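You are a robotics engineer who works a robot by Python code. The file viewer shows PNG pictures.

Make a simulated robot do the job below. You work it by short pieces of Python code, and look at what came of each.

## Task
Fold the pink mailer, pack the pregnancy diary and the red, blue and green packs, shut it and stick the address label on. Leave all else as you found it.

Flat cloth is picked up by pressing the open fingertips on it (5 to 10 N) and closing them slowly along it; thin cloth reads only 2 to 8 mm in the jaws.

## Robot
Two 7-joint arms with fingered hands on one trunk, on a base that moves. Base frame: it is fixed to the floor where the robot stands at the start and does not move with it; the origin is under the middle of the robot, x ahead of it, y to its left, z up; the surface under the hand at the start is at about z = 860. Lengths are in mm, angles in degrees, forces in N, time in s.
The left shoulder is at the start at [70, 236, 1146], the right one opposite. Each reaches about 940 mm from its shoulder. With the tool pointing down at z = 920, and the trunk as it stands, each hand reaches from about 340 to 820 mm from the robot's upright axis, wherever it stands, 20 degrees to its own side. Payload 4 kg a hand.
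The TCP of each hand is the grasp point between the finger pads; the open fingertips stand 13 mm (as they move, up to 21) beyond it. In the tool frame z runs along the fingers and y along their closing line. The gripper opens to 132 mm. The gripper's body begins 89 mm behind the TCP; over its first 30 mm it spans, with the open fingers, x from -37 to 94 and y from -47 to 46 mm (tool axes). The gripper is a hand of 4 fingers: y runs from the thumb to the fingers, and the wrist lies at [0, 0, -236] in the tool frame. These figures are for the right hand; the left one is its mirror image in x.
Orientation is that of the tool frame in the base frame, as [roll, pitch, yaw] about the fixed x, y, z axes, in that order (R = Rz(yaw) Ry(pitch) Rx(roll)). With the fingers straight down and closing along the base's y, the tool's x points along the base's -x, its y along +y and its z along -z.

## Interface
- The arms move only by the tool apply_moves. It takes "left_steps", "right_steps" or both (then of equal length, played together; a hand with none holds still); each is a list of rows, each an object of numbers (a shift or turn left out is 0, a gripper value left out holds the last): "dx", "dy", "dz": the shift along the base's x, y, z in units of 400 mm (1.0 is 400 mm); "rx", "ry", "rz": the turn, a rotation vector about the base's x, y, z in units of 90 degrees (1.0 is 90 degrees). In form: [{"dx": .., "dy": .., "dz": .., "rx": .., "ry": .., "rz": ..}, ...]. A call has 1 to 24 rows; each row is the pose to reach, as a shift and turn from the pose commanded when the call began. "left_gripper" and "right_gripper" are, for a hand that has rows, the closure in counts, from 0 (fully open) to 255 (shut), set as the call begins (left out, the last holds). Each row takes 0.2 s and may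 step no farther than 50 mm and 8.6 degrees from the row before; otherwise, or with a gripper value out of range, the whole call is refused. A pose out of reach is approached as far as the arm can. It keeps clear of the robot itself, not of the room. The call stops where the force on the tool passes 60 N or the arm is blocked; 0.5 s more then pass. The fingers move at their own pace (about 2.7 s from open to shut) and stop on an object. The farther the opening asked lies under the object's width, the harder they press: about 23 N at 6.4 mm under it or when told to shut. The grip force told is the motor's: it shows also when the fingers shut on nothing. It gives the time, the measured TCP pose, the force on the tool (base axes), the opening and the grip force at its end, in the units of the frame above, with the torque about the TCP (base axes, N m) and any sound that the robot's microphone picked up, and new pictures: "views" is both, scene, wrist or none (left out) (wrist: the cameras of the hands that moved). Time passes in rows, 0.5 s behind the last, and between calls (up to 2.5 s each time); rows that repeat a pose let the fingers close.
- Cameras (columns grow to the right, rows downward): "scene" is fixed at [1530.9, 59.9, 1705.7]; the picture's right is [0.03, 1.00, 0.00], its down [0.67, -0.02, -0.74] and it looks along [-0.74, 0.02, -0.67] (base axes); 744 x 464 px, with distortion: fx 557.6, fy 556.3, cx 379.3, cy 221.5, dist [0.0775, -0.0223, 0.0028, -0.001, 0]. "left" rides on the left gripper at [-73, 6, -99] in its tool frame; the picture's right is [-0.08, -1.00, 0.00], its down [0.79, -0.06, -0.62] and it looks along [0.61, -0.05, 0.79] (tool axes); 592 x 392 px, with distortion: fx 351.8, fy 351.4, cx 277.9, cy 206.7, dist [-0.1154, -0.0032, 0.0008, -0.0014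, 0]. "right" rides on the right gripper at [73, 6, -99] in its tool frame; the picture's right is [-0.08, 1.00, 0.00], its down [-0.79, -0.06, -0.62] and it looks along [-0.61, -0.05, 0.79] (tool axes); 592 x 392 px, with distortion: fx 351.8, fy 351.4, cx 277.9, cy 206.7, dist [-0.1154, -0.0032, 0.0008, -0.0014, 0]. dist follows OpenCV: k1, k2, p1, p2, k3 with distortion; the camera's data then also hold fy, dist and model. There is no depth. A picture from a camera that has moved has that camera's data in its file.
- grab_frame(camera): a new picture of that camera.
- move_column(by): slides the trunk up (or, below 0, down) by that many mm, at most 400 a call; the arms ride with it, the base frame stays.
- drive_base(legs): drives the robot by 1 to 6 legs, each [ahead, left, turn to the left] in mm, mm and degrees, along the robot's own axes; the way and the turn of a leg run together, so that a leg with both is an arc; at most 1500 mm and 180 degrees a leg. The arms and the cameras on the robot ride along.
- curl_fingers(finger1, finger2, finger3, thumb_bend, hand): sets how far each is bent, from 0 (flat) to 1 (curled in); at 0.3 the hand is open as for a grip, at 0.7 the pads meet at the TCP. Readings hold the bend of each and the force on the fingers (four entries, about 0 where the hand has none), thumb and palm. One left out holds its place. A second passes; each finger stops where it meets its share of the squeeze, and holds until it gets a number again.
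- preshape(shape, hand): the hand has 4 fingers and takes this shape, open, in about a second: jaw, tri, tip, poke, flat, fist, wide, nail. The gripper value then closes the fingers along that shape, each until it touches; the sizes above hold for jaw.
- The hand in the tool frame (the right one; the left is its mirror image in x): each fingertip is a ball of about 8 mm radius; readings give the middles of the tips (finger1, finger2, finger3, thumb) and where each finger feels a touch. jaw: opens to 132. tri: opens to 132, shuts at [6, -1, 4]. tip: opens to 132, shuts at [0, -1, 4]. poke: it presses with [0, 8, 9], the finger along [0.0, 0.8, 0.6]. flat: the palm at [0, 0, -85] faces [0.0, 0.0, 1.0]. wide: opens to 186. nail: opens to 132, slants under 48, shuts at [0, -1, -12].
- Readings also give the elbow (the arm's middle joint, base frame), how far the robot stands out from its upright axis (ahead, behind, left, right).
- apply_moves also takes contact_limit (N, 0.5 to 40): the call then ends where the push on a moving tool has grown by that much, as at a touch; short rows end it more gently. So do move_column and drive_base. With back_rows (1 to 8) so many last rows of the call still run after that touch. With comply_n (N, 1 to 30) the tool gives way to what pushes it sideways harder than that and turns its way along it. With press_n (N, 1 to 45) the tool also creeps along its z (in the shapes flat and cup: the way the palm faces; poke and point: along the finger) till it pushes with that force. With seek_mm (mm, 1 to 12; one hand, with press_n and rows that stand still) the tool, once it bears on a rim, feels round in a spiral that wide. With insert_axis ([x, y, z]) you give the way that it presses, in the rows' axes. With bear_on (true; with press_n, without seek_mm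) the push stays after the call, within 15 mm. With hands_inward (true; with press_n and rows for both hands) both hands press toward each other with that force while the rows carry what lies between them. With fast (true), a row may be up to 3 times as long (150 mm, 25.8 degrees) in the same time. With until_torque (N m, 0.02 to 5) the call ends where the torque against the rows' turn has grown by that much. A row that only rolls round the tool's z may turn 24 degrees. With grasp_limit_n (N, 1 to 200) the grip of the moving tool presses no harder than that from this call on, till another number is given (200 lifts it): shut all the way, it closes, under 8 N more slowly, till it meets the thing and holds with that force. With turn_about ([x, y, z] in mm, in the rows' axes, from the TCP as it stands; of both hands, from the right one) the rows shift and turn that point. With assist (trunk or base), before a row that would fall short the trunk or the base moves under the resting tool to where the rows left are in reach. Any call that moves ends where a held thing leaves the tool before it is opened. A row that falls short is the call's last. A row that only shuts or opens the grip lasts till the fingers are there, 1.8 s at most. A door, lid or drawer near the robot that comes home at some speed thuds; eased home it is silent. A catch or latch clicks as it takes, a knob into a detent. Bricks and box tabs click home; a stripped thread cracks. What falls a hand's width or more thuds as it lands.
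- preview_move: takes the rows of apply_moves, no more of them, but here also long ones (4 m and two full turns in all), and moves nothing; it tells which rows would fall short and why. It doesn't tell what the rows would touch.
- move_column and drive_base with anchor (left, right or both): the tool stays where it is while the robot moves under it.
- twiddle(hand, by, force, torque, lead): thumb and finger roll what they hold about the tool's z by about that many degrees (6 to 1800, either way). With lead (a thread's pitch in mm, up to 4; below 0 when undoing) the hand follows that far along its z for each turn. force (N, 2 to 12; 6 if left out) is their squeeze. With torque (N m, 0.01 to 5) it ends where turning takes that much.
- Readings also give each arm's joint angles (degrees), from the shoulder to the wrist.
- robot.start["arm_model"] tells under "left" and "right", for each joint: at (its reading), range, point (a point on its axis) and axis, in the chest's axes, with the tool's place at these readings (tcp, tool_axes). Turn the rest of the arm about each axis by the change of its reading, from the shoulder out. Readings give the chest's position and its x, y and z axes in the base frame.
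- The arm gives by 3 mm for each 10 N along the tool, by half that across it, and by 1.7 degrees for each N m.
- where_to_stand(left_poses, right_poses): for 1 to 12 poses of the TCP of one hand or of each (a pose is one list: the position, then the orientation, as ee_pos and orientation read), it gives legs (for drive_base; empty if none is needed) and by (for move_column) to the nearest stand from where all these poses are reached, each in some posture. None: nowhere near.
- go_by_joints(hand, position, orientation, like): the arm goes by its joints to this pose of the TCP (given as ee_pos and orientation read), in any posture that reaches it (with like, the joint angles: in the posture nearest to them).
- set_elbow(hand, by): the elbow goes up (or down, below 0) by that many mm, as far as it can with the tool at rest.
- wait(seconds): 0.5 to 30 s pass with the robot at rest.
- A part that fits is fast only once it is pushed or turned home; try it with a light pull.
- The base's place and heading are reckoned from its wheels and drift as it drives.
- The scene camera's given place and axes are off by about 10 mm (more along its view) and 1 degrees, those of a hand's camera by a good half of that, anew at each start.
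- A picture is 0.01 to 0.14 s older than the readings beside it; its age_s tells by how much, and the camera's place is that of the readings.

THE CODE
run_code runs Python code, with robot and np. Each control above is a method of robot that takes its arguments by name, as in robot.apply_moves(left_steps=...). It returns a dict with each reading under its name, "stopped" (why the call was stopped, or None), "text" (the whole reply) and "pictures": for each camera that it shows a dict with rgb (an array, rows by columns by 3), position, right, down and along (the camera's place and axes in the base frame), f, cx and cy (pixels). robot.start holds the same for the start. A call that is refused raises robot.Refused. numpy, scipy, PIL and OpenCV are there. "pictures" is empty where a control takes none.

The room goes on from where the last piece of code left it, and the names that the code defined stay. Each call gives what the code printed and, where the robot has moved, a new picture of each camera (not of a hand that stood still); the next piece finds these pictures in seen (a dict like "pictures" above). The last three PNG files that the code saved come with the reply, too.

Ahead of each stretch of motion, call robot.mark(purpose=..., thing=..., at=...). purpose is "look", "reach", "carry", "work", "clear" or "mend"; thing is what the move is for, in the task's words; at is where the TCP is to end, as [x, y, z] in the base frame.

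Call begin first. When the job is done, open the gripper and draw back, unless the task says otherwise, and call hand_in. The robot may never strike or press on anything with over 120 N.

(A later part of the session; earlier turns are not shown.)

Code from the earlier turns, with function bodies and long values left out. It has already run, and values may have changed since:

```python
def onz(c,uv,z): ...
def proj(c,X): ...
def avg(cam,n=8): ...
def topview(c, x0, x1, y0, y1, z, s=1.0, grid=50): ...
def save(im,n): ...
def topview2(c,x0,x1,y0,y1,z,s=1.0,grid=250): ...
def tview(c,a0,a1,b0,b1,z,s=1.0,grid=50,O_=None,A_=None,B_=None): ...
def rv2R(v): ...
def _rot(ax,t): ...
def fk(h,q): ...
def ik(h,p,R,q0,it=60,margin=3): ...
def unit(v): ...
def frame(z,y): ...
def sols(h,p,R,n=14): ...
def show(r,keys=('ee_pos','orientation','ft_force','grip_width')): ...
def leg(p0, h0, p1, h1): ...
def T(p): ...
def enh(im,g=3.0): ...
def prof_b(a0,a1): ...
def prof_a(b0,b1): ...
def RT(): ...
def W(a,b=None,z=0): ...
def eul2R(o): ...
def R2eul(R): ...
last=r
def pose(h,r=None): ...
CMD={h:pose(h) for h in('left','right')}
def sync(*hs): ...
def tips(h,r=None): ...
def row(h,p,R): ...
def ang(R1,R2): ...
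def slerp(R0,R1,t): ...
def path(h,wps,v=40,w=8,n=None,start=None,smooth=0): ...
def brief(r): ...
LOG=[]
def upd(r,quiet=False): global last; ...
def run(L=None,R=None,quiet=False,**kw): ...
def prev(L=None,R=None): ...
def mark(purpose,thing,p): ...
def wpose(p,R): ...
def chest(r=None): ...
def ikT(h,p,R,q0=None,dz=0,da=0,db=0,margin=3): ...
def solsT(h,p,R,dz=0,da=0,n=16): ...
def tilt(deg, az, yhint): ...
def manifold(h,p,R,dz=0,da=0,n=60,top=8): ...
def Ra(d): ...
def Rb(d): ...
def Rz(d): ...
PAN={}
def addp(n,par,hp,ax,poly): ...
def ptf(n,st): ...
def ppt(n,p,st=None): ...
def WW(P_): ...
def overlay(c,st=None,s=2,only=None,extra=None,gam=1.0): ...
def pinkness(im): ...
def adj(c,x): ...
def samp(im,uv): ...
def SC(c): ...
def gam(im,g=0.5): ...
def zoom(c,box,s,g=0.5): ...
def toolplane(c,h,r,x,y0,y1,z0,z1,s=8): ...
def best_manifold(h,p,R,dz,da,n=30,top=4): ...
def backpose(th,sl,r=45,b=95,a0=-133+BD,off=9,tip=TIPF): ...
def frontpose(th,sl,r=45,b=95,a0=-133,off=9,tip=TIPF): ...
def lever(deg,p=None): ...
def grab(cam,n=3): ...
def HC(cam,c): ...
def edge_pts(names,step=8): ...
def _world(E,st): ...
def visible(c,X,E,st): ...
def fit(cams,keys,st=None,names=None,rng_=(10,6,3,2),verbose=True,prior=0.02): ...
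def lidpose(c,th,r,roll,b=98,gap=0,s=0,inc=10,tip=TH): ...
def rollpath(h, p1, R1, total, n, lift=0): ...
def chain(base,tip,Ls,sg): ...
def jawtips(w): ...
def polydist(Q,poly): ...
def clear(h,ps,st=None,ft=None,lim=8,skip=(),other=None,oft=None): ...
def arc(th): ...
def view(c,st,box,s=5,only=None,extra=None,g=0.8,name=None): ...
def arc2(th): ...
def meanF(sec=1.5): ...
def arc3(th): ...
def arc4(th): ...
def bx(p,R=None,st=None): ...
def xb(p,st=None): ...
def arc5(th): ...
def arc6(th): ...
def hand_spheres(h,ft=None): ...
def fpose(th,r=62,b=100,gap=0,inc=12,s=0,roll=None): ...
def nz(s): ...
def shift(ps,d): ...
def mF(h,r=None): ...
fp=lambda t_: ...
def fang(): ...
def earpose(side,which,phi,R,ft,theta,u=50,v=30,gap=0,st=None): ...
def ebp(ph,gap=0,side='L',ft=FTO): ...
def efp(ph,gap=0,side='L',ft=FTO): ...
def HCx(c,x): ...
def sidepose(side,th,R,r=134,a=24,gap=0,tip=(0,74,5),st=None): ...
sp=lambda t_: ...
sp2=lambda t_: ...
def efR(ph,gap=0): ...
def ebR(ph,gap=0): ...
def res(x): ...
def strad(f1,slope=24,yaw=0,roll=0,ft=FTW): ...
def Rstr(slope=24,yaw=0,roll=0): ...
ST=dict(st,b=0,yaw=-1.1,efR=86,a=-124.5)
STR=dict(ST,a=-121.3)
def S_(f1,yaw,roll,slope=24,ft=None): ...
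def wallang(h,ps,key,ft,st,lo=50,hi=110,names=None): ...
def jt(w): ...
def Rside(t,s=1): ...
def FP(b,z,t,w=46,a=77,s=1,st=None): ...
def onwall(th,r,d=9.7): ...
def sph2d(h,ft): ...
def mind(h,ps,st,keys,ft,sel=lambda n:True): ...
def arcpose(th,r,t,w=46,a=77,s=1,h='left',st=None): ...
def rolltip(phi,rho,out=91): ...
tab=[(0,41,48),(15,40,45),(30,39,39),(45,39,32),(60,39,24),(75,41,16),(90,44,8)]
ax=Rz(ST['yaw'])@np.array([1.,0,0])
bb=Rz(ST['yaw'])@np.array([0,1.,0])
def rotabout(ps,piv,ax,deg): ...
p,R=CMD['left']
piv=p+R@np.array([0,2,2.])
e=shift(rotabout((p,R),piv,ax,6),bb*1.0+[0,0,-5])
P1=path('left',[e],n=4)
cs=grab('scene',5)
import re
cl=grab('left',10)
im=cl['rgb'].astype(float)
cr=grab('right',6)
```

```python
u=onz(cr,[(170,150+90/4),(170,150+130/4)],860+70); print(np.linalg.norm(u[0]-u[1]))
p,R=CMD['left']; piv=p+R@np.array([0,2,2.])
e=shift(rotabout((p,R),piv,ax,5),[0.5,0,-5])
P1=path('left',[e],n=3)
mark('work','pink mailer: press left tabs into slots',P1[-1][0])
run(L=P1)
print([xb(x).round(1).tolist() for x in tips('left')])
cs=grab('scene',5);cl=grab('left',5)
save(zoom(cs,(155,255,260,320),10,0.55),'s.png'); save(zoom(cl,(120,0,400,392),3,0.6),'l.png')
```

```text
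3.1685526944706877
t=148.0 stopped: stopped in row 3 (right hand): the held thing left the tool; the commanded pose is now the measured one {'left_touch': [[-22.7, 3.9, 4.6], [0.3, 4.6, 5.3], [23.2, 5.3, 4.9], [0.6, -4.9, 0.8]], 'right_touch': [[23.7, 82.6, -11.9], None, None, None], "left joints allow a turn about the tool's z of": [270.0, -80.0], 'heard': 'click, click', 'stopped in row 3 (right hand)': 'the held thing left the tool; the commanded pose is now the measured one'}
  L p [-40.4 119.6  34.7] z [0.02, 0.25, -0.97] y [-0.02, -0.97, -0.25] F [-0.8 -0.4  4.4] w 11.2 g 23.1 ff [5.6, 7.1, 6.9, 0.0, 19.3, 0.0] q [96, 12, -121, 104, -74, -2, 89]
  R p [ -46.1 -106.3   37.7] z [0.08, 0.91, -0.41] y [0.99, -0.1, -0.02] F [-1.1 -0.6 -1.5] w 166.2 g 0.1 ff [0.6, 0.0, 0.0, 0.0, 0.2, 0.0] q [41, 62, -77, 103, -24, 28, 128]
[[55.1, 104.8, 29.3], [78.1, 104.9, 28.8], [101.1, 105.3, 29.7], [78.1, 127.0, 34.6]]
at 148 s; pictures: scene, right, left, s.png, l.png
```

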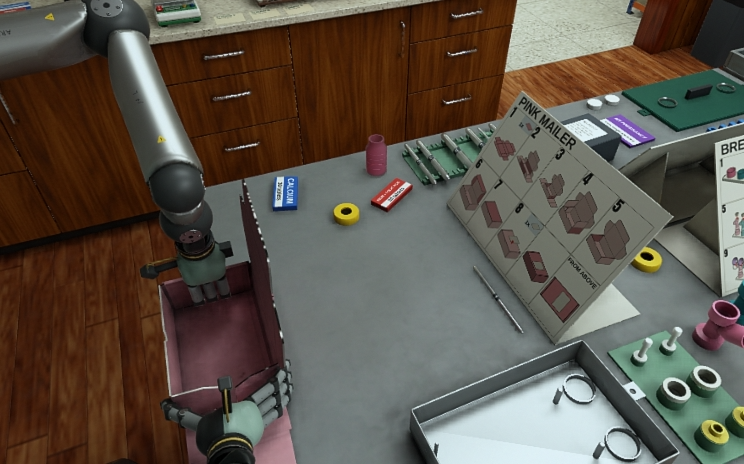

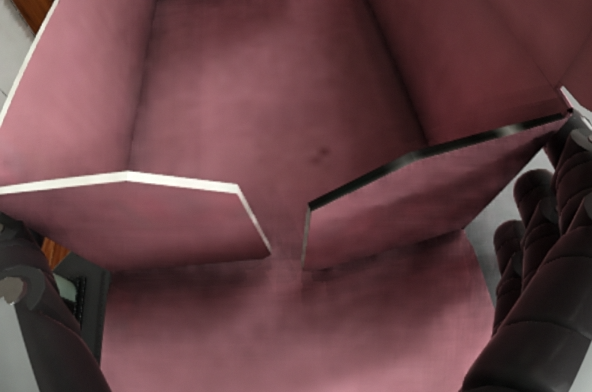

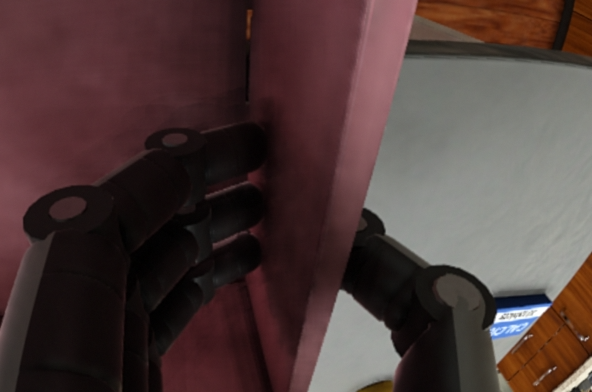

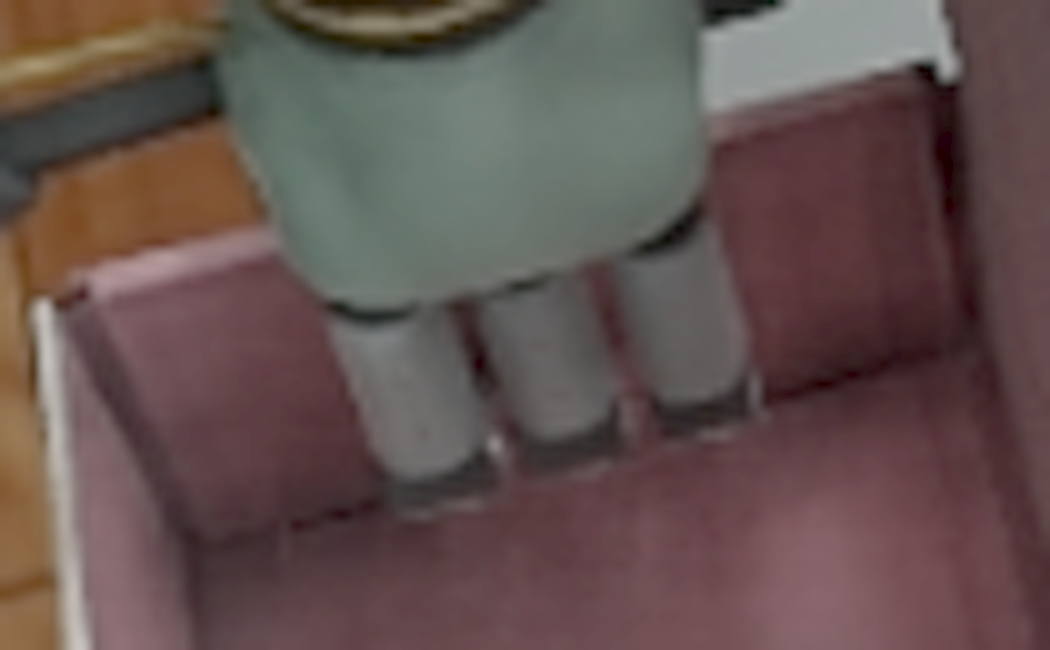

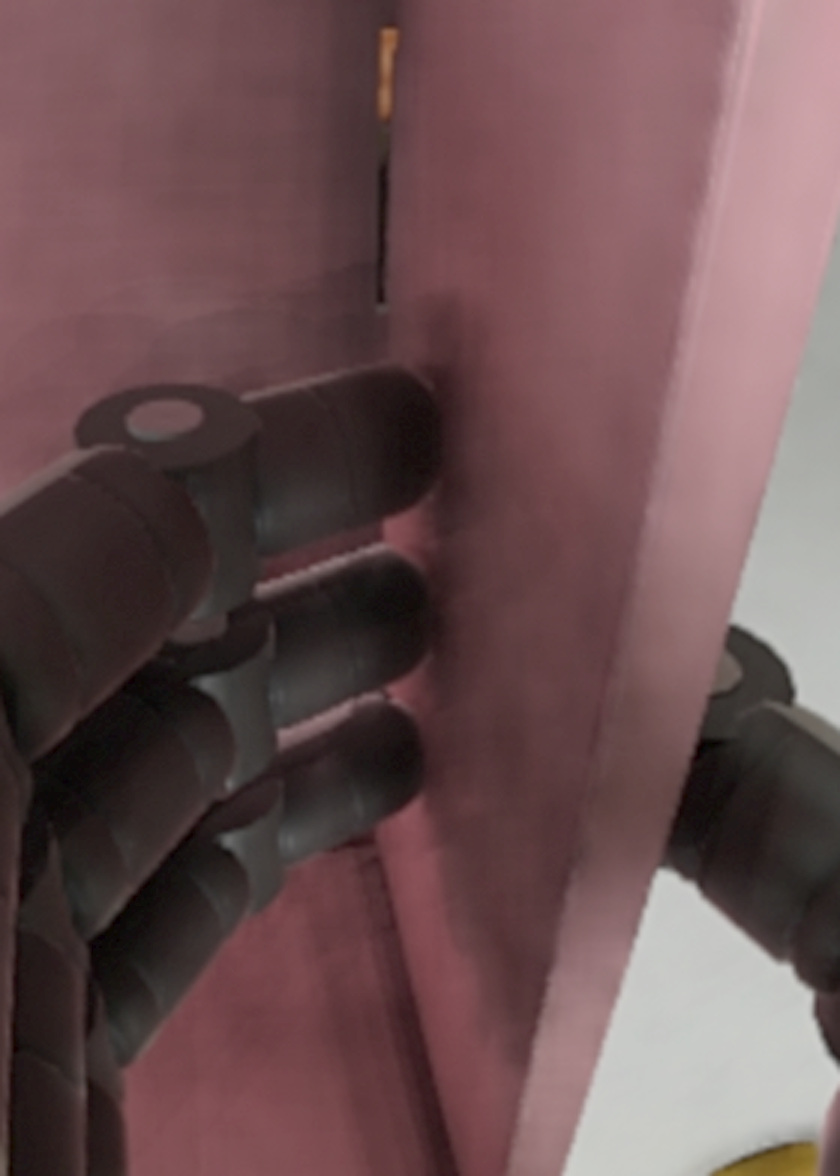

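```python
for r in LOG:
    if 60<r['t']<118:
        p,R=pose('left',r); p2,R2=pose('right',r)
        print(r['t'],'L',p.round(),R[:,2].round(2).tolist(),R[:,1].round(2).tolist(),r['left_grip_width'],'| R',p2.round(),R2[:,2].round(2).tolist(),R2[:,1].round(2).tolist(),r['right_grip_width'],np.round(r['right_joint angles']).astype(int).tolist())
print(np.array(robot.start['arm_model']['right']['range']).round().tolist())
cs=grab('scene');cr=grab('right')
ST.update(outL=90,topL=90,inL=90,front=87,back=87)
s1=fit([cs],['a','b','yaw','front','back'],ST); s2=fit([cr],['a','b','yaw','front','back','efR','ebR'],ST)
save(overlay(cs,s1)[300:,200:700],'s.png')
```

```text
62.8 L [ 13. 106. 132.] [0.07, -0.99, -0.1] [-0.99, -0.08, 0.14] 37.1 | R [ -28. -243.   16.] [-0.01, -0.0, -1.0] [-1.0, -0.01, 0.01] 62.8 [96, 44, -123, 109, -61, -5, -28]
65.4 L [ 40. 227. 128.] [0.07, -1.0, -0.06] [-0.92, -0.09, 0.38] 36.7 | R [ -28. -243.   16.] [-0.01, -0.0, -1.0] [-1.0, -0.0, 0.01] 62.8 [96, 44, -123, 109, -61, -5, -27]
70.0 L [-194.   89.  -42.] [0.06, -0.99, 0.14] [-1.0, -0.06, -0.0] 2.5 | R [-28. -28.  20.] [0.0, -0.01, -1.0] [-0.06, 1.0, -0.01] 63.3 [88, 13, -111, 98, -69, -5, 81]
71.3 L [-196.   88.  -43.] [0.06, -0.99, 0.14] [-1.0, -0.06, -0.0] 2.5 | R [-26. -26.  17.] [0.0, 0.01, -1.0] [-0.06, 1.0, 0.01] 62.3 [87, 13, -111, 96, -68, -5, 79]
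75.2 L [-139.   84.   65.] [0.25, -0.96, -0.13] [0.57, 0.04, 0.82] 2.4 | R [-25. -24.  16.] [0.0, 0.01, -1.0] [-0.06, 1.0, 0.01] 63.7 [87, 13, -111, 96, -68, -5, 79]
77.2 L [-120.   84.   63.] [0.2, -0.96, -0.17] [0.79, 0.06, 0.61] 2.4 | R [-25. -24.  16.] [0.0, 0.01, -1.0] [-0.06, 1.0, 0.01] 63.6 [87, 13, -111, 96, -68, -5, 79]
79.9 L [-173.   83.   52.] [0.28, -0.96, 0.01] [-0.02, 0.0, 1.0] 2.6 | R [-26. -25.  16.] [0.0, 0.02, -1.0] [-0.06, 1.0, 0.02] 62.1 [87, 13, -111, 97, -68, -5, 79]
82.8 L [-207.  226.   -2.] [0.03, -0.45, -0.89] [0.06, -0.89, 0.45] 132.0 | R [-25. -25.  16.] [0.0, 0.01, -1.0] [-0.06, 1.0, 0.01] 61.6 [87, 13, -111, 96, -68, -5, 79]
86.6 L [-101.  150.   50.] [0.0, -0.04, -1.0] [0.07, -1.0, 0.04] 132.0 | R [-27. -22.  17.] [0.0, 0.01, -1.0] [-0.06, 1.0, 0.01] 63.5 [87, 13, -111, 97, -68, -5, 80]
89.4 L [ 73. 250.  28.] [-0.0, -0.02, -1.0] [0.06, -1.0, 0.02] 131.8 | R [-25. -25.  17.] [-0.0, 0.01, -1.0] [-0.06, 1.0, 0.01] 61.6 [87, 13, -111, 97, -68, -5, 79]
92.9 L [-27. 153.  51.] [-0.0, -0.02, -1.0] [0.06, -1.0, 0.02] 131.9 | R [-25. -25.  17.] [0.0, 0.01, -1.0] [-0.06, 1.0, 0.01] 63.0 [87, 13, -111, 97, -68, -5, 79]
95.8 L [-141.  309.  -78.] [0.04, -0.7, -0.71] [0.04, -0.71, 0.71] 131.8 | R [-25. -24.  17.] [-0.0, 0.01, -1.0] [-0.06, 1.0, 0.01] 64.2 [87, 13, -111, 96, -68, -5, 79]
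99.1 L [-100.  156.   73.] [0.03, -0.71, -0.7] [0.01, -0.7, 0.71] 131.7 | R [-23. -23.  16.] [0.01, 0.01, -1.0] [-0.05, 1.0, 0.01] 63.2 [87, 13, -111, 96, -68, -5, 79]
101.0 L [-107.  282.   32.] [0.04, -0.71, -0.7] [0.04, -0.7, 0.71] 131.9 | R [-22. -22.  17.] [0.0, 0.01, -1.0] [-0.06, 1.0, 0.01] 63.6 [87, 13, -111, 96, -68, -5, 79]
105.3 L [-41.  43.  24.] [-0.0, -0.0, -1.0] [-0.02, -1.0, 0.0] 59.7 | R [-202. -240.   -8.] [0.0, 0.4, -0.92] [0.02, 0.92, 0.4] 132.1 [78, 79, -122, 131, -39, -11, 39]
106.6 L [-41.  42.  17.] [-0.0, -0.01, -1.0] [-0.03, -1.0, 0.01] 59.3 | R [-202. -238.   -8.] [0.0, 0.4, -0.92] [0.02, 0.92, 0.4] 132.1 [78, 78, -122, 131, -39, -11, 40]
111.0 L [-41.  41.  18.] [0.0, -0.01, -1.0] [-0.03, -1.0, 0.01] 60.3 | R [ -96. -147.   45.] [0.0, 0.04, -1.0] [0.02, 1.0, 0.04] 131.3 [91, 37, -112, 124, -70, -11, 85]
113.9 L [-42.  43.  16.] [-0.0, -0.01, -1.0] [-0.03, -1.0, 0.01] 60.5 | R [  96. -247.   23.] [0.0, 0.02, -1.0] [0.02, 1.0, 0.02] 131.5 [91, 34, -116, 81, -64, 5, 49]
117.5 L [-41.  41.  17.] [0.0, -0.01, -1.0] [-0.03, -1.0, 0.01] 59.1 | R [  -3. -151.   46.] [0.0, 0.02, -1.0] [0.02, 1.0, 0.02] 131.7 [92, 33, -111, 105, -69, -4, 72]
[[-66.0, 170.0], [-23.0, 147.0], [-147.0, 147.0], [2.0, 144.0], [-84.0, 84.0], [-115.0, 115.0], [-172.0, 172.0]]
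{'a': -118.6, 'b': 9.9, 'yaw': -2.6, 'front': 85.9, 'back': 86.3} n 265 med 0.43
{'a': -120.0, 'b': 6.7, 'yaw': -1.4, 'front': 87.4, 'back': 85.3, 'efR': 88.8, 'ebR': 76.9} n 112 med 0.25
at 148 s; pictures: s.png
```

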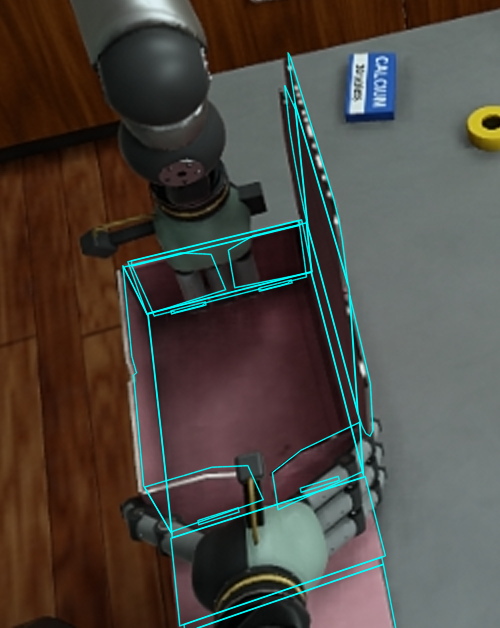

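```python
STR.update(ST); STR.update(a=-120,b=6.7,yaw=-1.4,front=87,back=86,efR=89,ebR=77,outR=0,topR=0,inR=0)
def jtR(w): return [[23,w/2+8,5],[0,w/2+8,5],[-23,w/2+8,5],[0,-w/2-9,4]]
def Raz(t,u):   # right hand, tilt t, pointing +b turned by u toward +a
    return Rz(-u)@Rside(t,-1)
def RP(a,b,z,t,u,w,fing=1):
    R=Raz(t,u); return bx(np.array([a,-b,z])-R@np.array(jtR(w)[fing]),R,STR)
def lift_ang(ps,w,st=STR):
    nm,C_,r_=hand_spheres('right',jtR(w)); X=ps[0]+C_@ps[1].T
    # highest angle at which some sphere still pushes the panel from below
    for th_ in np.arange(110,-1,-0.5):
        s2=dict(st,outR=th_); R_,t=ptf('inR',s2); Xl=(X-t)@R_
        d=np.hypot(polydist(Xl[:,:2],PAN['inR'][3][:,:2]),Xl[:,2])-r_-1.5
        i=d.argmin()
        if d[i]<=0:
            pd=polydist(Xl[i:i+1,:2],PAN['inR'][3][:,:2])[0]
            return th_,nm[i],Xl[i].round(),round(np.degrees(np.arctan2(-Xl[i,2],pd)))
    return None
for t in (45,55,65):
  for u in (0,15,30):
    for w in (46,90,132):
        ps=RP(10,250,-25,t,u,w)
        print(t,u,w,xb(ps[0],STR).round(),lift_ang(ps,w),'|',clear('right',ps,STR,jtR(w),lim=10,skip=('inR',)))
```

```text
45 0 46 [  10. -275.  -43.] (np.float64(12.5), 'f3.0', array([  33., -279.,  -11.]), 73) | table/f3:3.6 table/body:4.4 table/f3.tip:4.5
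45 0 90 [  10. -291.  -59.] (np.float64(8.5), 'f3.1', array([  33., -281.,  -10.]), 64) | table/body:-0.6 table/f3:3.6 table/f3.tip:4.5
45 0 132 [  10. -306.  -74.] (np.float64(0.0), 'f3.1', array([  33., -275.,  -11.]), 90) | table/body:-0.6 table/f3:3.7 table/f3.tip:4.5 table/box:5.8
45 15 46 [   3. -275.  -43.] (np.float64(12.5), 'f2.0', array([   3., -278.,  -11.]), 62) | table/f3:4.5 table/f3.tip:5.4
45 15 90 [  -1. -290.  -59.] (np.float64(8.0), 'f2.1', array([   2., -280.,   -9.]), 49) | table/f3.tip:5.4 table/f3:5.8
45 15 132 [  -4. -304.  -74.] (np.float64(0.0), 'f2.1', array([   4., -274.,  -11.]), 78) | table/f3.tip:5.4 table/f3:7.1
45 30 46 [  -3. -272.  -43.] (np.float64(12.0), 'f2.1', array([   1., -266.,  -10.]), 70) | table/f3:6.8 table/f3.tip:7.9
45 30 90 [ -11. -286.  -59.] (np.float64(6.0), 'f2.1', array([  -5., -277.,   -3.]), 14) | table/f3.tip:7.9 table/f3:9.0
45 30 132 [ -18. -298.  -74.] None | table/f3.tip:7.9
55 0 46 [  10. -272.  -48.] (np.float64(10.0), 'f3.1', array([  33., -276.,  -11.]), 89) | table/body:-0.9 table/f3:3.6 table/f3.tip:4.5
55 0 90 [  10. -284.  -66.] (np.float64(4.5), 'f3.1', array([  33., -277.,  -11.]), 80) | table/box:-3.8 table/body:-0.9 table/f3:3.7 table/f3.tip:4.5
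55 0 132 [  10. -297.  -83.] None | table/box:-13.0 table/body:-0.9 table/f3:3.8 table/f3.tip:4.5 table/wrist:7.3
55 15 46 [   4. -271.  -48.] (np.float64(10.0), 'f2.1', array([   3., -275.,  -11.]), 75) | table/f3:5.4 table/f3.tip:5.4
55 15 90 [   1. -283.  -66.] (np.float64(4.5), 'f2.1', array([   3., -276.,  -11.]), 68) | table/f3.tip:5.4 table/f3:6.3
55 15 132 [  -2. -295.  -83.] None | table/f3.tip:5.4 table/f3:7.4
55 30 46 [  -1. -269.  -48.] (np.float64(9.0), 'f2.1', array([  -3., -273.,   -8.]), 43) | table/f3.tip:7.9 table/f3:8.2
55 30 90 [  -7. -280.  -66.] (np.float64(3.0), 'f2.1', array([  -4., -274.,   -7.]), 35) | table/f3.tip:7.9 table/f3:9.8
55 30 132 [ -13. -290.  -83.] None | table/f3.tip:7.9
65 0 46 [  10. -268.  -51.] (np.float64(7.0), 'f3.1', array([  33., -283.,   -9.]), 50) | table/box:-9.3 table/body:-1.0 table/f3:3.7 table/f3.tip:4.5 table/wrist:8.3
65 0 90 [  10. -277.  -71.] (np.float64(2.0), 'f3.1', array([  33., -282.,   -9.]), 55) | table/box:-13.0 table/body:-1.0 table/f3:3.7 table/f3.tip:4.5 table/wrist:6.1
65 0 132 [  10. -286.  -90.] None | table/box:-13.0 table/wrist:-1.0 table/body:-0.8 table/f3:3.9 table/f3.tip:4.5
65 15 46 [   5. -267.  -51.] (np.float64(6.5), 'f2.1', array([   2., -282.,   -7.]), 37) | table/f3.tip:5.4 table/f3:5.9
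65 15 90 [   3. -276.  -71.] (np.float64(1.0), 'f2.1', array([   2., -281.,   -7.]), 36) | table/f3.tip:5.4 table/f3:6.7
65 15 132 [   1. -285.  -90.] None | table/f3.tip:5.4 table/f3:7.5
65 30 46 [   1. -265.  -51.] (np.float64(5.0), 'f2.1', array([  -2., -270.,   -9.]), 51) | table/f3.tip:7.9 table/f3:9.1
65 30 90 [  -3. -273.  -71.] (np.float64(0.0), 'f2.1', array([  -1., -269.,   -8.]), 52) | table/f3.tip:7.9
65 30 132 [  -8. -281.  -90.] None | table/f3.tip:7.9
at 148 s; pictures: none, as the robot has not moved
```

```python
w=46
def edgepose(th,t,u,a,e=(60,-22),r=152.5):
    R=Raz(t,u); E=np.array([a,-(120.5+r*np.cos(np.radians(th))),2.5+r*np.sin(np.radians(th))])
    return bx(E-R@np.array([0,e[0],e[1]]),R,STR)
p0,R0_=CMD['right']
out1=[(p0+[-6,-62,22],slerp(R0_,Raz(58,14),0.12))]
Pa=path('right',out1,v=25,w=6)
pre=edgepose(-6,60,14,7)
wps=[(bx([35,-255,78],None,STR),slerp(R0_,pre[1],0.45)),(bx([8,-318,40],None,STR),slerp(R0_,pre[1],0.85)),(bx([-2,-322,-30],None,STR),pre[1]),shift(pre,[-3,-22,-4]),pre]
Pb=path('right',wps,v=34,w=8,start=Pa[-1],smooth=1)
q=last['right_joint angles']; 
for i,ps in enumerate(Pa+Pb):
    ww=166 if i<len(Pa) else max(46,166-(i-len(Pa)+1)*9.8)
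    ft=last['right_fingertips'] if ww>150 else jtR(ww)
    q,ep,er,pts=ikT('right',*ps,q0=q)
    print(i,xb(ps[0],STR).round(),round(ww),q.round(),round(ep,1),clear('right',ps,STR,ft,lim=9))
print()
for th_,t,u,a_ in [(0,60,14,7),(10,62,14,8),(22,64,10,10),(34,65,2,14),(44,65,-6,24)]:
    ps=edgepose(th_,t,u,a_); q,ep,er,pts=ikT('right',*ps,q0=q)
    print(th_,xb(ps[0],STR).round(),q.round(),lift_ang(ps,46),clear('right',ps,dict(STR,outR=th_),jtR(46),lim=9,skip=('inR',)))
```

```text
0 [  75. -131.   47.] 166 [ 42.  64. -78. 104. -25.  29. 125.] 0.0 dfR/f1:3.6 dfR/f1.tip:3.6 back/f1.tip:7.9 ebR/f1.tip:7.9
1 [  74. -152.   54.] 166 [ 43.  67. -78. 104. -25.  31. 121.] 0.0 dfR/f1.tip:2.9 dfR/f1:5.9
2 [  72. -173.   62.] 166 [ 43.  70. -78. 105. -26.  33. 117.] 0.0 dfR/f1.tip:8.6
3 [  62. -194.   66.] 156 [ 44.  74. -79. 106. -26.  34. 110.] 0.0 
4 [  53. -216.   70.] 146 [ 44.  77. -80. 108. -25.  35. 101.] 0.0 
5 [  43. -237.   74.] 137 [ 44.  81. -80. 109. -24.  36.  93.] 0.0 
6 [  35. -256.   74.] 127 [ 43.  84. -81. 109. -23.  37.  85.] 0.0 
7 [  28. -271.   68.] 117 [ 43.  85. -82. 109. -22.  38.  76.] 0.0 
8 [  22. -285.   60.] 107 [ 42.  86. -83. 108. -20.  39.  67.] 0.0 
9 [  16. -299.   52.] 97 [ 41.  87. -85. 107. -18.  39.  59.] 0.0 
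10 [  11. -310.   40.] 88 [ 39.  87. -86. 105. -16.  40.  50.] 0.0 
11 [   6. -318.   19.] 78 [ 37.  86. -88. 103. -13.  41.  43.] 0.0 
12 [   2. -320.  -10.] 68 [ 35.  83. -90.  99.  -9.  41.  36.] 0.0 
13 [  -0. -316.  -41.] 58 [ 33.  79. -91.  95.  -5.  41.  32.] 0.0 
14 [   1. -304.  -65.] 48 [ 32.  75. -92.  92.  -4.  40.  31.] 0.0 
15 [   4. -283.  -76.] 46 [ 32.  73. -92.  91.  -3.  38.  32.] 0.0 table/f3:6.9

0 [   4. -284.  -60.] [ 33.  75. -91.  94.  -4.  37.  32.] None table/f3.tip:6.5 table/f3:6.7
10 [   6. -279.  -34.] [ 33.  77. -91.  98.  -4.  38.  33.] (np.float64(9.0), 'f2.1', array([   7., -274.,  -10.]), 83) table/f3.tip:5.1 table/f3:5.4
22 [   9. -268.   -4.] [ 37.  79. -90. 100.  -9.  41.  32.] (np.float64(21.0), 'f2.1', array([   9., -271.,  -10.]), 90) 
34 [  14. -252.   24.] [ 44.  77. -89. 100. -22.  44.  27.] (np.float64(33.5), 'f2.1', array([  14., -268.,  -11.]), 90) 
44 [  25. -236.   45.] [ 51.  73. -89.  98. -34.  47.  22.] (np.float64(45.0), 'f3.2', array([  46., -253.,  -11.]), 90) table/thumb:7.7
at 148 s; pictures: none, as the robot has not moved
```

```python
out1=[(p0+[2,-30,4],R0_),(p0+[-4,-64,16],slerp(R0_,Raz(58,14),0.1))]
Pa=path('right',out1,n=3)
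for ps in Pa: print(clear('right',ps,STR,last['right_fingertips'],lim=9))
mark('clear','pink mailer: front and back walls',Pa[-1][0])
run(R=Pa)
pre=edgepose(-6,60,14,4)
wps=[(bx([35,-255,78],None,STR),slerp(R0_,pre[1],0.45)),(bx([6,-318,40],None,STR),slerp(R0_,pre[1],0.85)),(bx([-4,-324,-30],None,STR),pre[1]),shift(pre,[-3,-22,-4]),pre]
Pb=path('right',wps,v=33,w=8,smooth=1)
mark('reach','pink mailer: right side wall',Pb[-1][0])
run(R=Pb,right_gripper=int(255*(1-46/186)))
print(last['right_fingertips'],pre[0])
cs=grab('scene');cr=grab('right')
s2=fit([cr],['a','b','outR'],STR,names=['outR','inR','topR','base'])
save(overlay(cr,s2,gam=0.7),'r.png')
```

```text
t=149.3 stopped: None {'left_touch': [[-23.4, 4.6, 3.4], [-0.1, 4.6, 4.8], [23.3, 5.3, 5.2], [0.3, -4.8, 0.9]], "right joints allow a turn about the tool's z of": [60.0, -300.0]}
  L p [-40.5 119.5  34.7] z [0.02, 0.25, -0.97] y [-0.02, -0.97, -0.25] F [0.2 1.2 6.5] w 11.2 g 23.0 ff [5.5, 6.9, 6.7, 0.0, 19.2, 0.0] q [96, 12, -121, 104, -74, -2, 89]
  R p [ -50.5 -172.1   54. ] z [0.08, 0.9, -0.43] y [0.99, -0.04, 0.11] F [-0.2 -0.  -0.7] w 167.4 g 0.0 ff [0.0, 0.1, 0.0, 0.0, 0.0, 0.0] q [42, 69, -77, 103, -26, 34, 118]
t=152.4 stopped: None {'left_touch': [[-23.3, 5.1, 4.0], [0.5, 5.2, 5.1], [22.0, 4.5, 4.7], [-0.2, -4.6, 0.9]], "right joints allow a turn about the tool's z of": [150.0, -220.0]}
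  L p [-40.5 119.5  34.7] z [0.02, 0.26, -0.97] y [-0.02, -0.97, -0.26] F [ 0.3 -0.3  6.1] w 11.1 g 22.7 ff [5.6, 6.9, 6.7, 0.1, 19.3, 0.0] q [96, 12, -121, 104, -74, -3, 89]
  R p [-125.6 -276.6  -80.3] z [0.23, 0.84, -0.5] y [0.13, 0.48, 0.87] F [-0.4 -0.1 -0.4] w 48.0 g 0.0 ff [0.0, 0.1, 0.1, 0.0, 0.0, 0.0] q [30, 72, -90, 90, -3, 38, 31]
[[22.9, 29.6, 5.5], [-0.3, 30.0, 5.2], [-23.4, 29.7, 5.2], [0.1, -33.8, 3.6]] [-125.6 -276.   -76.4]
{'a': -128.3, 'b': -18.3, 'outR': -0.5} n 28 med 0.4
at 152 s; pictures: scene, right, r.png
```

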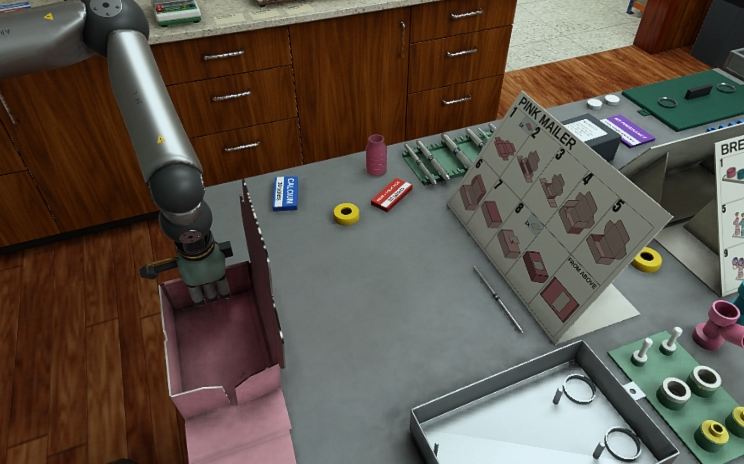

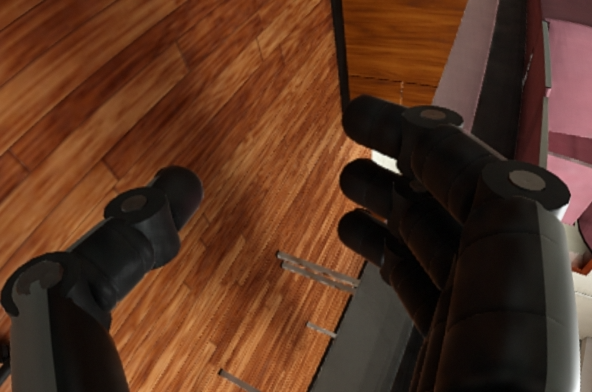

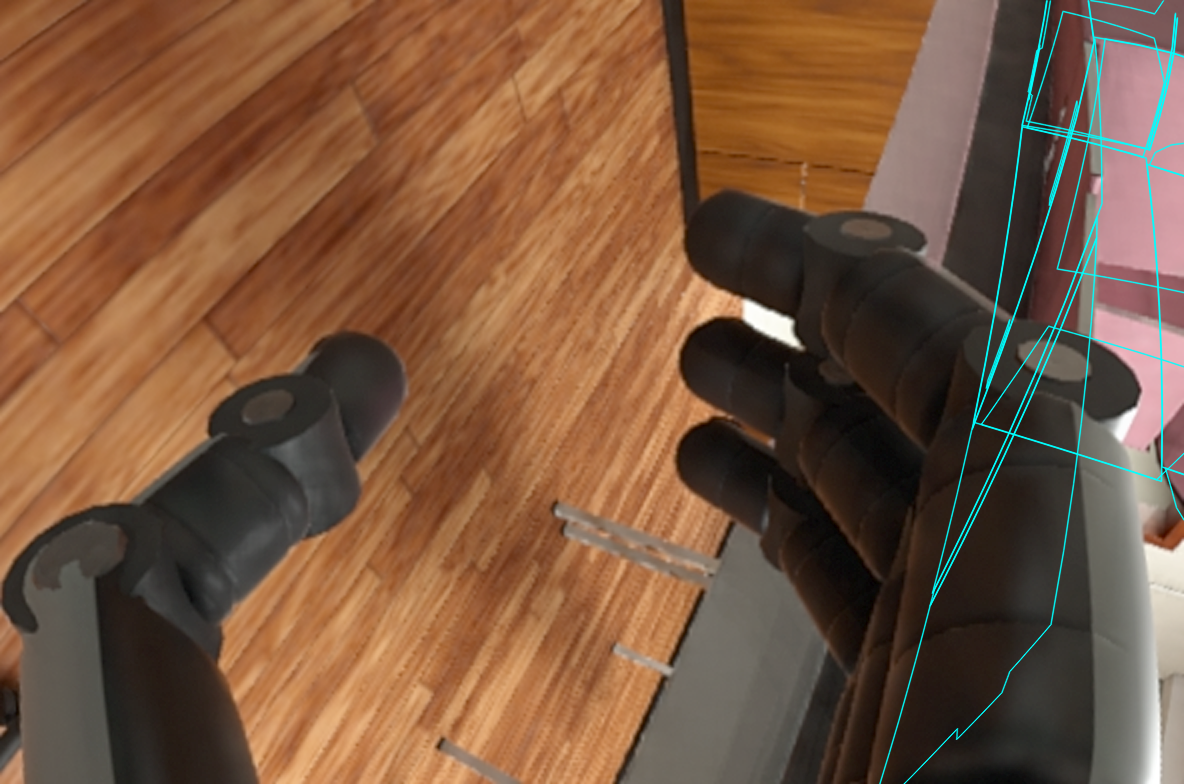

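```python
def arcR(th,r,t,u,a):
    st=dict(STR,outR=th)
    for d in np.arange(45,-5,-0.5):
        ps=RP(a,*onwall(th,r,d),t,u,46); m=mind('right',ps,st,['inR'],jtR(46))
        if m[0]<=0.3: return ps,m
KP=[edgepose(*x) for x in [(0,60,14,4),(10,62,13,4),(22,64,8,5),(34,65,0,9)]]
for x in [(44,134,65,-6,18),(54,130,62,-7,42),(64,126,58,-6,64),(74,123,54,-2,74),(82,121,51,0,76),(88,120,49,0,76)]:
    ps,m=arcR(*x); KP.append(ps); print(x,m[1],m[2].round())
P1=path('right',KP,v=22,w=5,smooth=1)
q=last['right_joint angles']
for ps in P1:
    q,ep,er,pts=ikT('right',*ps,q0=q); la=lift_ang(ps,46)
    print(xb(ps[0],STR).round(),q.round(),round(ep,1),la,clear('right',ps,dict(STR,outR=la[0] if la else 0),jtR(46),lim=9,skip=('inR',),other=pose('left')))
```

```text
(44, 134, 65, -6, 18) f3.2 [  42. -270.  -11.]
(54, 130, 62, -7, 42) f3.2 [  65. -267.  -11.]
(64, 126, 58, -6, 64) f3.2 [  87. -264.  -11.]
(74, 123, 54, -2, 74) f3.2 [  97. -262.  -11.]
(82, 121, 51, 0, 76) f2.2 [  76. -260.  -11.]
(88, 120, 49, 0, 76) f2.2 [  76. -259.  -10.]
[   2. -282.  -56.] [ 31.  75. -90.  95.  -5.  37.  32.] 0.0 (np.float64(1.0), 'f2.1', array([   3., -275.,  -11.]), 73) 
[   2. -279.  -36.] [ 32.  77. -90.  97.  -5.  38.  32.] 0.0 (np.float64(8.5), 'f2.1', array([   3., -274.,  -10.]), 78) 
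[   3. -272.  -17.] [ 35.  78. -89.  98.  -9.  40.  31.] 0.0 (np.float64(16.5), 'f2.1', array([   3., -281.,   -7.]), 39) 
[   5. -265.    1.] [ 38.  78. -89.  99. -15.  42.  29.] 0.0 (np.float64(24.0), 'f2.1', array([   5., -280.,   -9.]), 51) 
[   9. -257.   19.] [ 42.  77. -89.  99. -22.  45.  26.] 0.0 (np.float64(30.5), 'f2.1', array([   9., -270.,  -10.]), 90) 
[  14. -252.   36.] [ 47.  76. -88.  99. -29.  46.  23.] 0.0 (np.float64(37.5), 'f3.1', array([  37., -273.,  -10.]), 90) 
[  22. -246.   53.] [ 51.  74. -88.  98. -36.  48.  21.] 0.0 (np.float64(44.0), 'f3.2', array([  44., -267.,  -10.]), 90) 
[  35. -238.   65.] [ 54.  74. -87.  99. -39.  46.  23.] 0.0 (np.float64(50.0), 'f3.2', array([  57., -267.,  -10.]), 90) 
[  50. -226.   74.] [ 56.  72. -86. 100. -41.  43.  25.] 0.0 (np.float64(56.5), 'f3.2', array([  71., -265.,  -11.]), 90) 
[  62. -213.   83.] [ 58.  71. -85. 102. -42.  38.  28.] 0.0 (np.float64(63.0), 'f3.2', array([  83., -263.,  -10.]), 90) 
[  71. -197.   91.] [ 58.  71. -83. 106. -41.  32.  34.] 0.0 (np.float64(70.5), 'f3.2', array([  93., -262.,  -10.]), 90) 
[  75. -179.   97.] [ 59.  71. -82. 111. -41.  25.  40.] 0.0 (np.float64(79.0), 'f3.2', array([  97., -260.,  -10.]), 90) 
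[  76. -159.  102.] [ 61.  69. -82. 114. -43.  19.  44.] 0.0 (np.float64(88.0), 'f2.2', array([  76., -259.,  -10.]), 90)
at 152 s; pictures: none, as the robot has not moved
```

```python
P1=[shift(p,[0,0,3*(1-i/len(P1))]) for i,p in enumerate(P1)]
mark('work','pink mailer: raise right side wall',P1[-1][0])
run(R=P1)
print(P1[-1][0])
cs=grab('scene');cr=grab('right')
s2=fit([cs,cr],['a','b','yaw','front','back','outR','topR'],dict(STR,outR=86,efR=90,ebR=88),rng_=(12,7,4,2))
view(cs,s2,(130,180,330,464),s=3,name='s.png');
save(overlay(cr,s2,gam=0.7),'r.png')
```

```text
t=156.3 stopped: None {'left_touch': [[-23.1, 5.5, 4.2], [0.2, 4.7, 4.6], [22.6, 3.4, 5.5], [-0.4, -6.4, 0.5]], 'right_touch': [[25.4, 33.6, 13.6], None, None, None], "right joints allow a turn about the tool's z of": [130.0, -220.0]}
  L p [-40.2 119.1  34.8] z [0.02, 0.26, -0.97] y [-0.02, -0.97, -0.26] F [ 0.2 -0.2  6.2] w 10.5 g 22.4 ff [6.2, 6.8, 6.0, 0.0, 18.7, 0.1] q [96, 12, -121, 104, -74, -2, 89]
  R p [ -48.9 -153.6  101. ] z [0.02, 0.75, -0.66] y [0.02, 0.66, 0.75] F [-0.8 -1.6  0.3] w 47.3 g 0.0 ff [0.8, 0.0, 0.0, 0.0, 0.1, 0.0] q [61, 69, -82, 114, -42, 19, 44]
[ -47.9 -153.9  102.2]
{'a': -119.3, 'b': 2.6, 'yaw': -0.7, 'front': 88.6, 'back': 86.1, 'outR': 85.9, 'topR': 7.2} n 353 med 0.34
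at 156 s; pictures: scene, right, s.png, r.png
```

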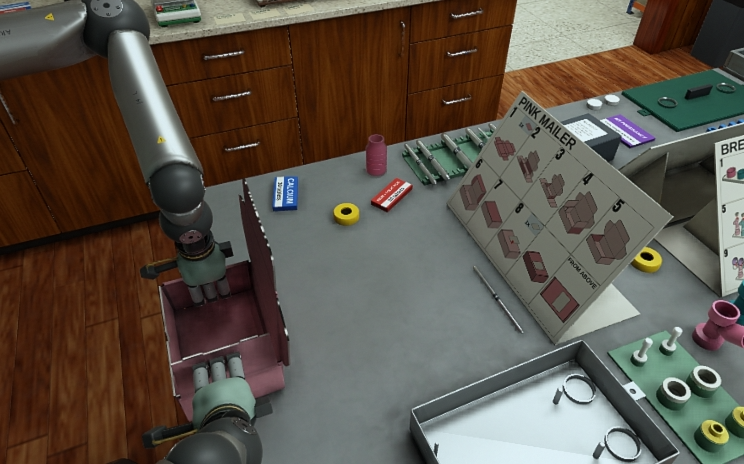

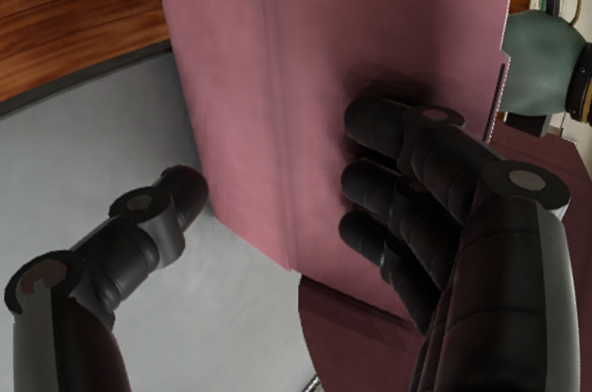

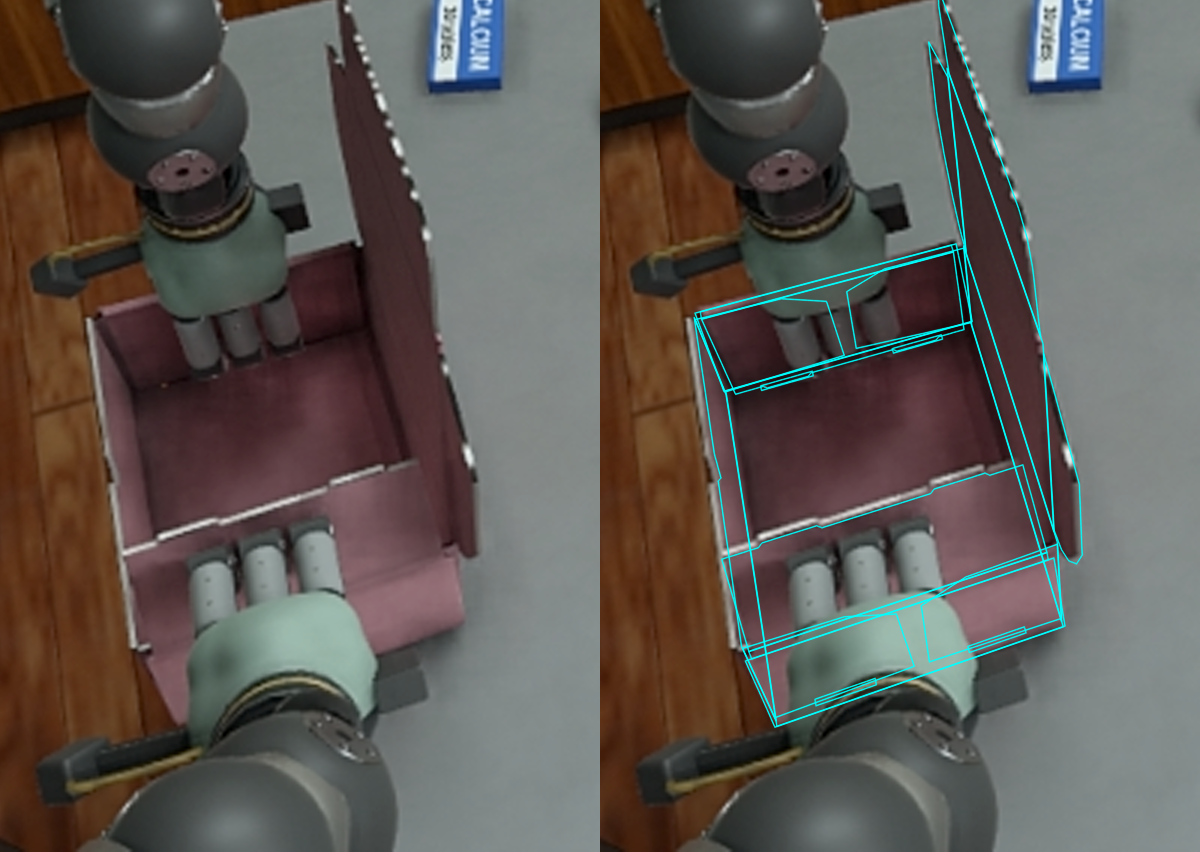

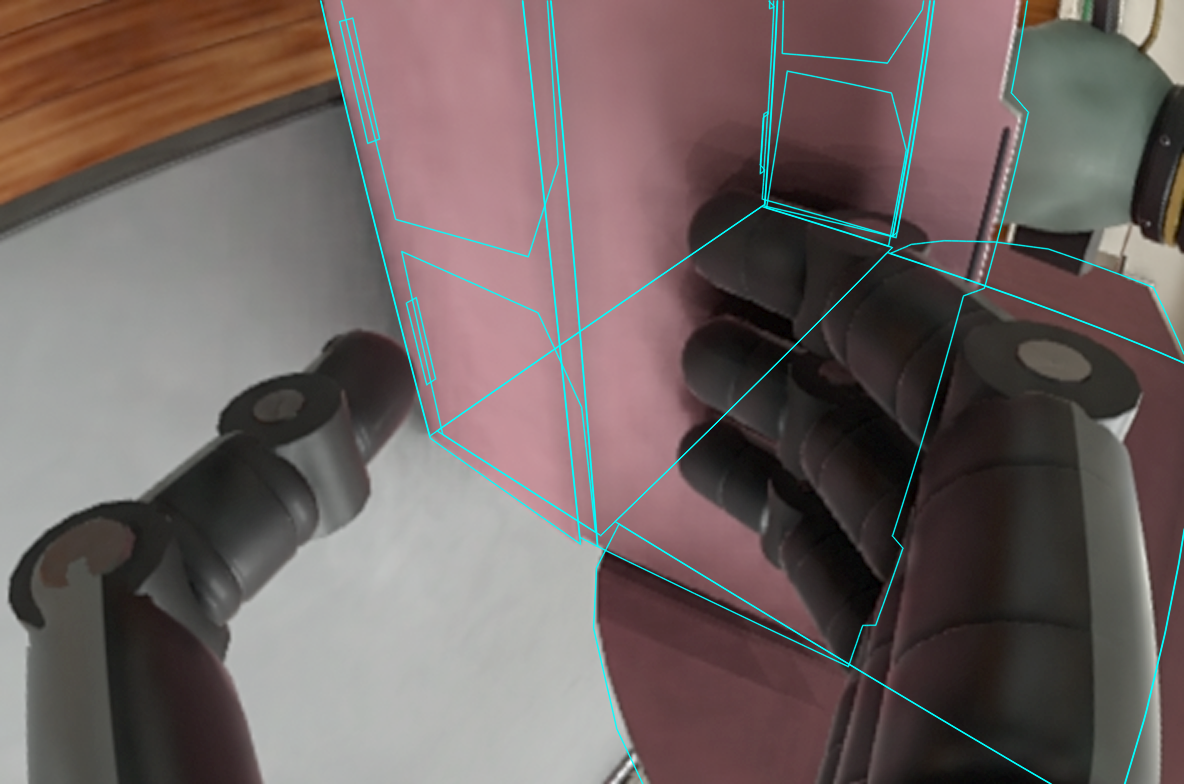

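```python
STR.update(a=-119.5,b=4.1,yaw=-0.9,front=88,back=86.5,outR=90,efR=90,ebR=90)
wps=[RP(76,*rolltip(phi,rho),t,0,46) for phi,rho,t in tab[1:]]+[RP(76,69.2,78,3,0,46),RP(76,68.5,64,0,0,46),RP(76,68.5,55,0,0,46)]
P1=path('right',wps,v=10.5,w=4.5,smooth=1)
q=last['right_joint angles']
for ps in P1:
    q,ep,er,pts=ikT('right',*ps,q0=q)
    print(xb(ps[0],STR).round(),q.round(),round(ep,1),clear('right',ps,STR,jtR(46),lim=12,skip=('inR','topR','efR','ebR'),other=pose('left')))
prev(R=P1)
mark('work','pink mailer: roll right inner wall',P1[-1][0])
run(R=P1)
print([xb(x,STR).round(1).tolist() for x in tips('right')])
cs=grab('scene');cr=grab('right')
s2=fit([cs,cr],['a','b','yaw','outR','inR'],dict(STR,outR=90,topR=65,inR=60),rng_=(12,7,4,2))
view(cs,s2,(130,180,330,464),s=3,name='s.png');
save(overlay(cr,s2,gam=0.7),'r.png')
```

```text
[  75. -147.  104.] [ 63.  67. -82. 115. -46.  16.  47.] 0.0 
[  76. -139.  105.] [ 65.  64. -82. 116. -49.  12.  50.] 0.0 
[  76. -133.  105.] [ 67.  62. -82. 117. -54.   8.  53.] 0.0 
[  76. -127.  104.] [ 70.  59. -82. 118. -58.   4.  57.] 0.0 
[  76. -122.  103.] [ 72.  55. -83. 118. -62.   1.  61.] 0.0 
[  76. -118.  102.] [ 74.  51. -84. 118. -66.  -2.  64.] 0.0 
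[  76. -114.  100.] [ 76.  47. -85. 118. -71.  -4.  68.] 0.0 
[  76. -109.   97.] [ 77.  43. -86. 117. -75.  -6.  72.] 0.0 outR/thumb.tip:9.9
[  76. -105.   94.] [ 79.  39. -88. 115. -79.  -7.  76.] 0.0 outR/thumb.tip:6.5
[  76. -102.   88.] [ 81.  34. -91. 114. -81.  -8.  79.] 0.1 outR/thumb.tip:3.2 outR/thumb:11.5
[  76. -101.   80.] [ 85.  30. -96. 112. -81.  -7.  82.] 0.0 outR/thumb.tip:1.3 outR/thumb:8.3
[  76. -100.   70.] [ 85.  27. -99. 110. -81.  -8.  83.] 0.1 outR/thumb.tip:0.7 outR/thumb:7.1
[  76. -100.   60.] [  84.   27. -100.  109.  -80.   -9.   83.] 0.1 outR/thumb.tip:0.5 outR/thumb:6.9
every row is in reach
right fingertips at the last pose, as now bent (base frame): [[987.0, -186.0, 913.0], [980.0, -164.0, 914.0], [972.0, -142.0, 914.0], [1040.0, -142.0, 916.0]]
t=159.4 stopped: None {'left_touch': [[-23.1, 5.7, 4.7], [-0.2, 5.3, 4.8], [23.0, 3.8, 4.8], [-0.1, -5.9, 1.0]], 'right_touch': [None, None, [-25.9, 31.0, 15.2], None], "right joints allow a turn about the tool's z of": [90.0, -270.0]}
  L p [-40.4 120.1  34.7] z [0.02, 0.25, -0.97] y [-0.02, -0.97, -0.25] F [-0.1  0.3  5.1] w 10.0 g 23.3 ff [6.4, 6.7, 5.6, 0.0, 19.0, 0.0] q [96, 12, -121, 104, -75, -2, 89]
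  R p [-47.  -94.7  55.8] z [0.0, 0.01, -1.0] y [0.01, 1.0, 0.01] F [-0.4  0.5  3. ] w 47.8 g 0.0 ff [0.1, 0.0, 1.8, 0.1, 0.0, 0.0] q [92, 26, -110, 111, -72, -5, 85]
[[50.7, -66.5, 50.8], [74.4, -65.9, 50.3], [96.8, -64.9, 51.1], [74.5, -130.5, 52.2]]
{'a': -118.2, 'b': 2.8, 'yaw': -0.2, 'outR': 91.3, 'inR': 59.1} n 160 med 0.3
at 159 s; pictures: scene, right, s.png, r.png
```

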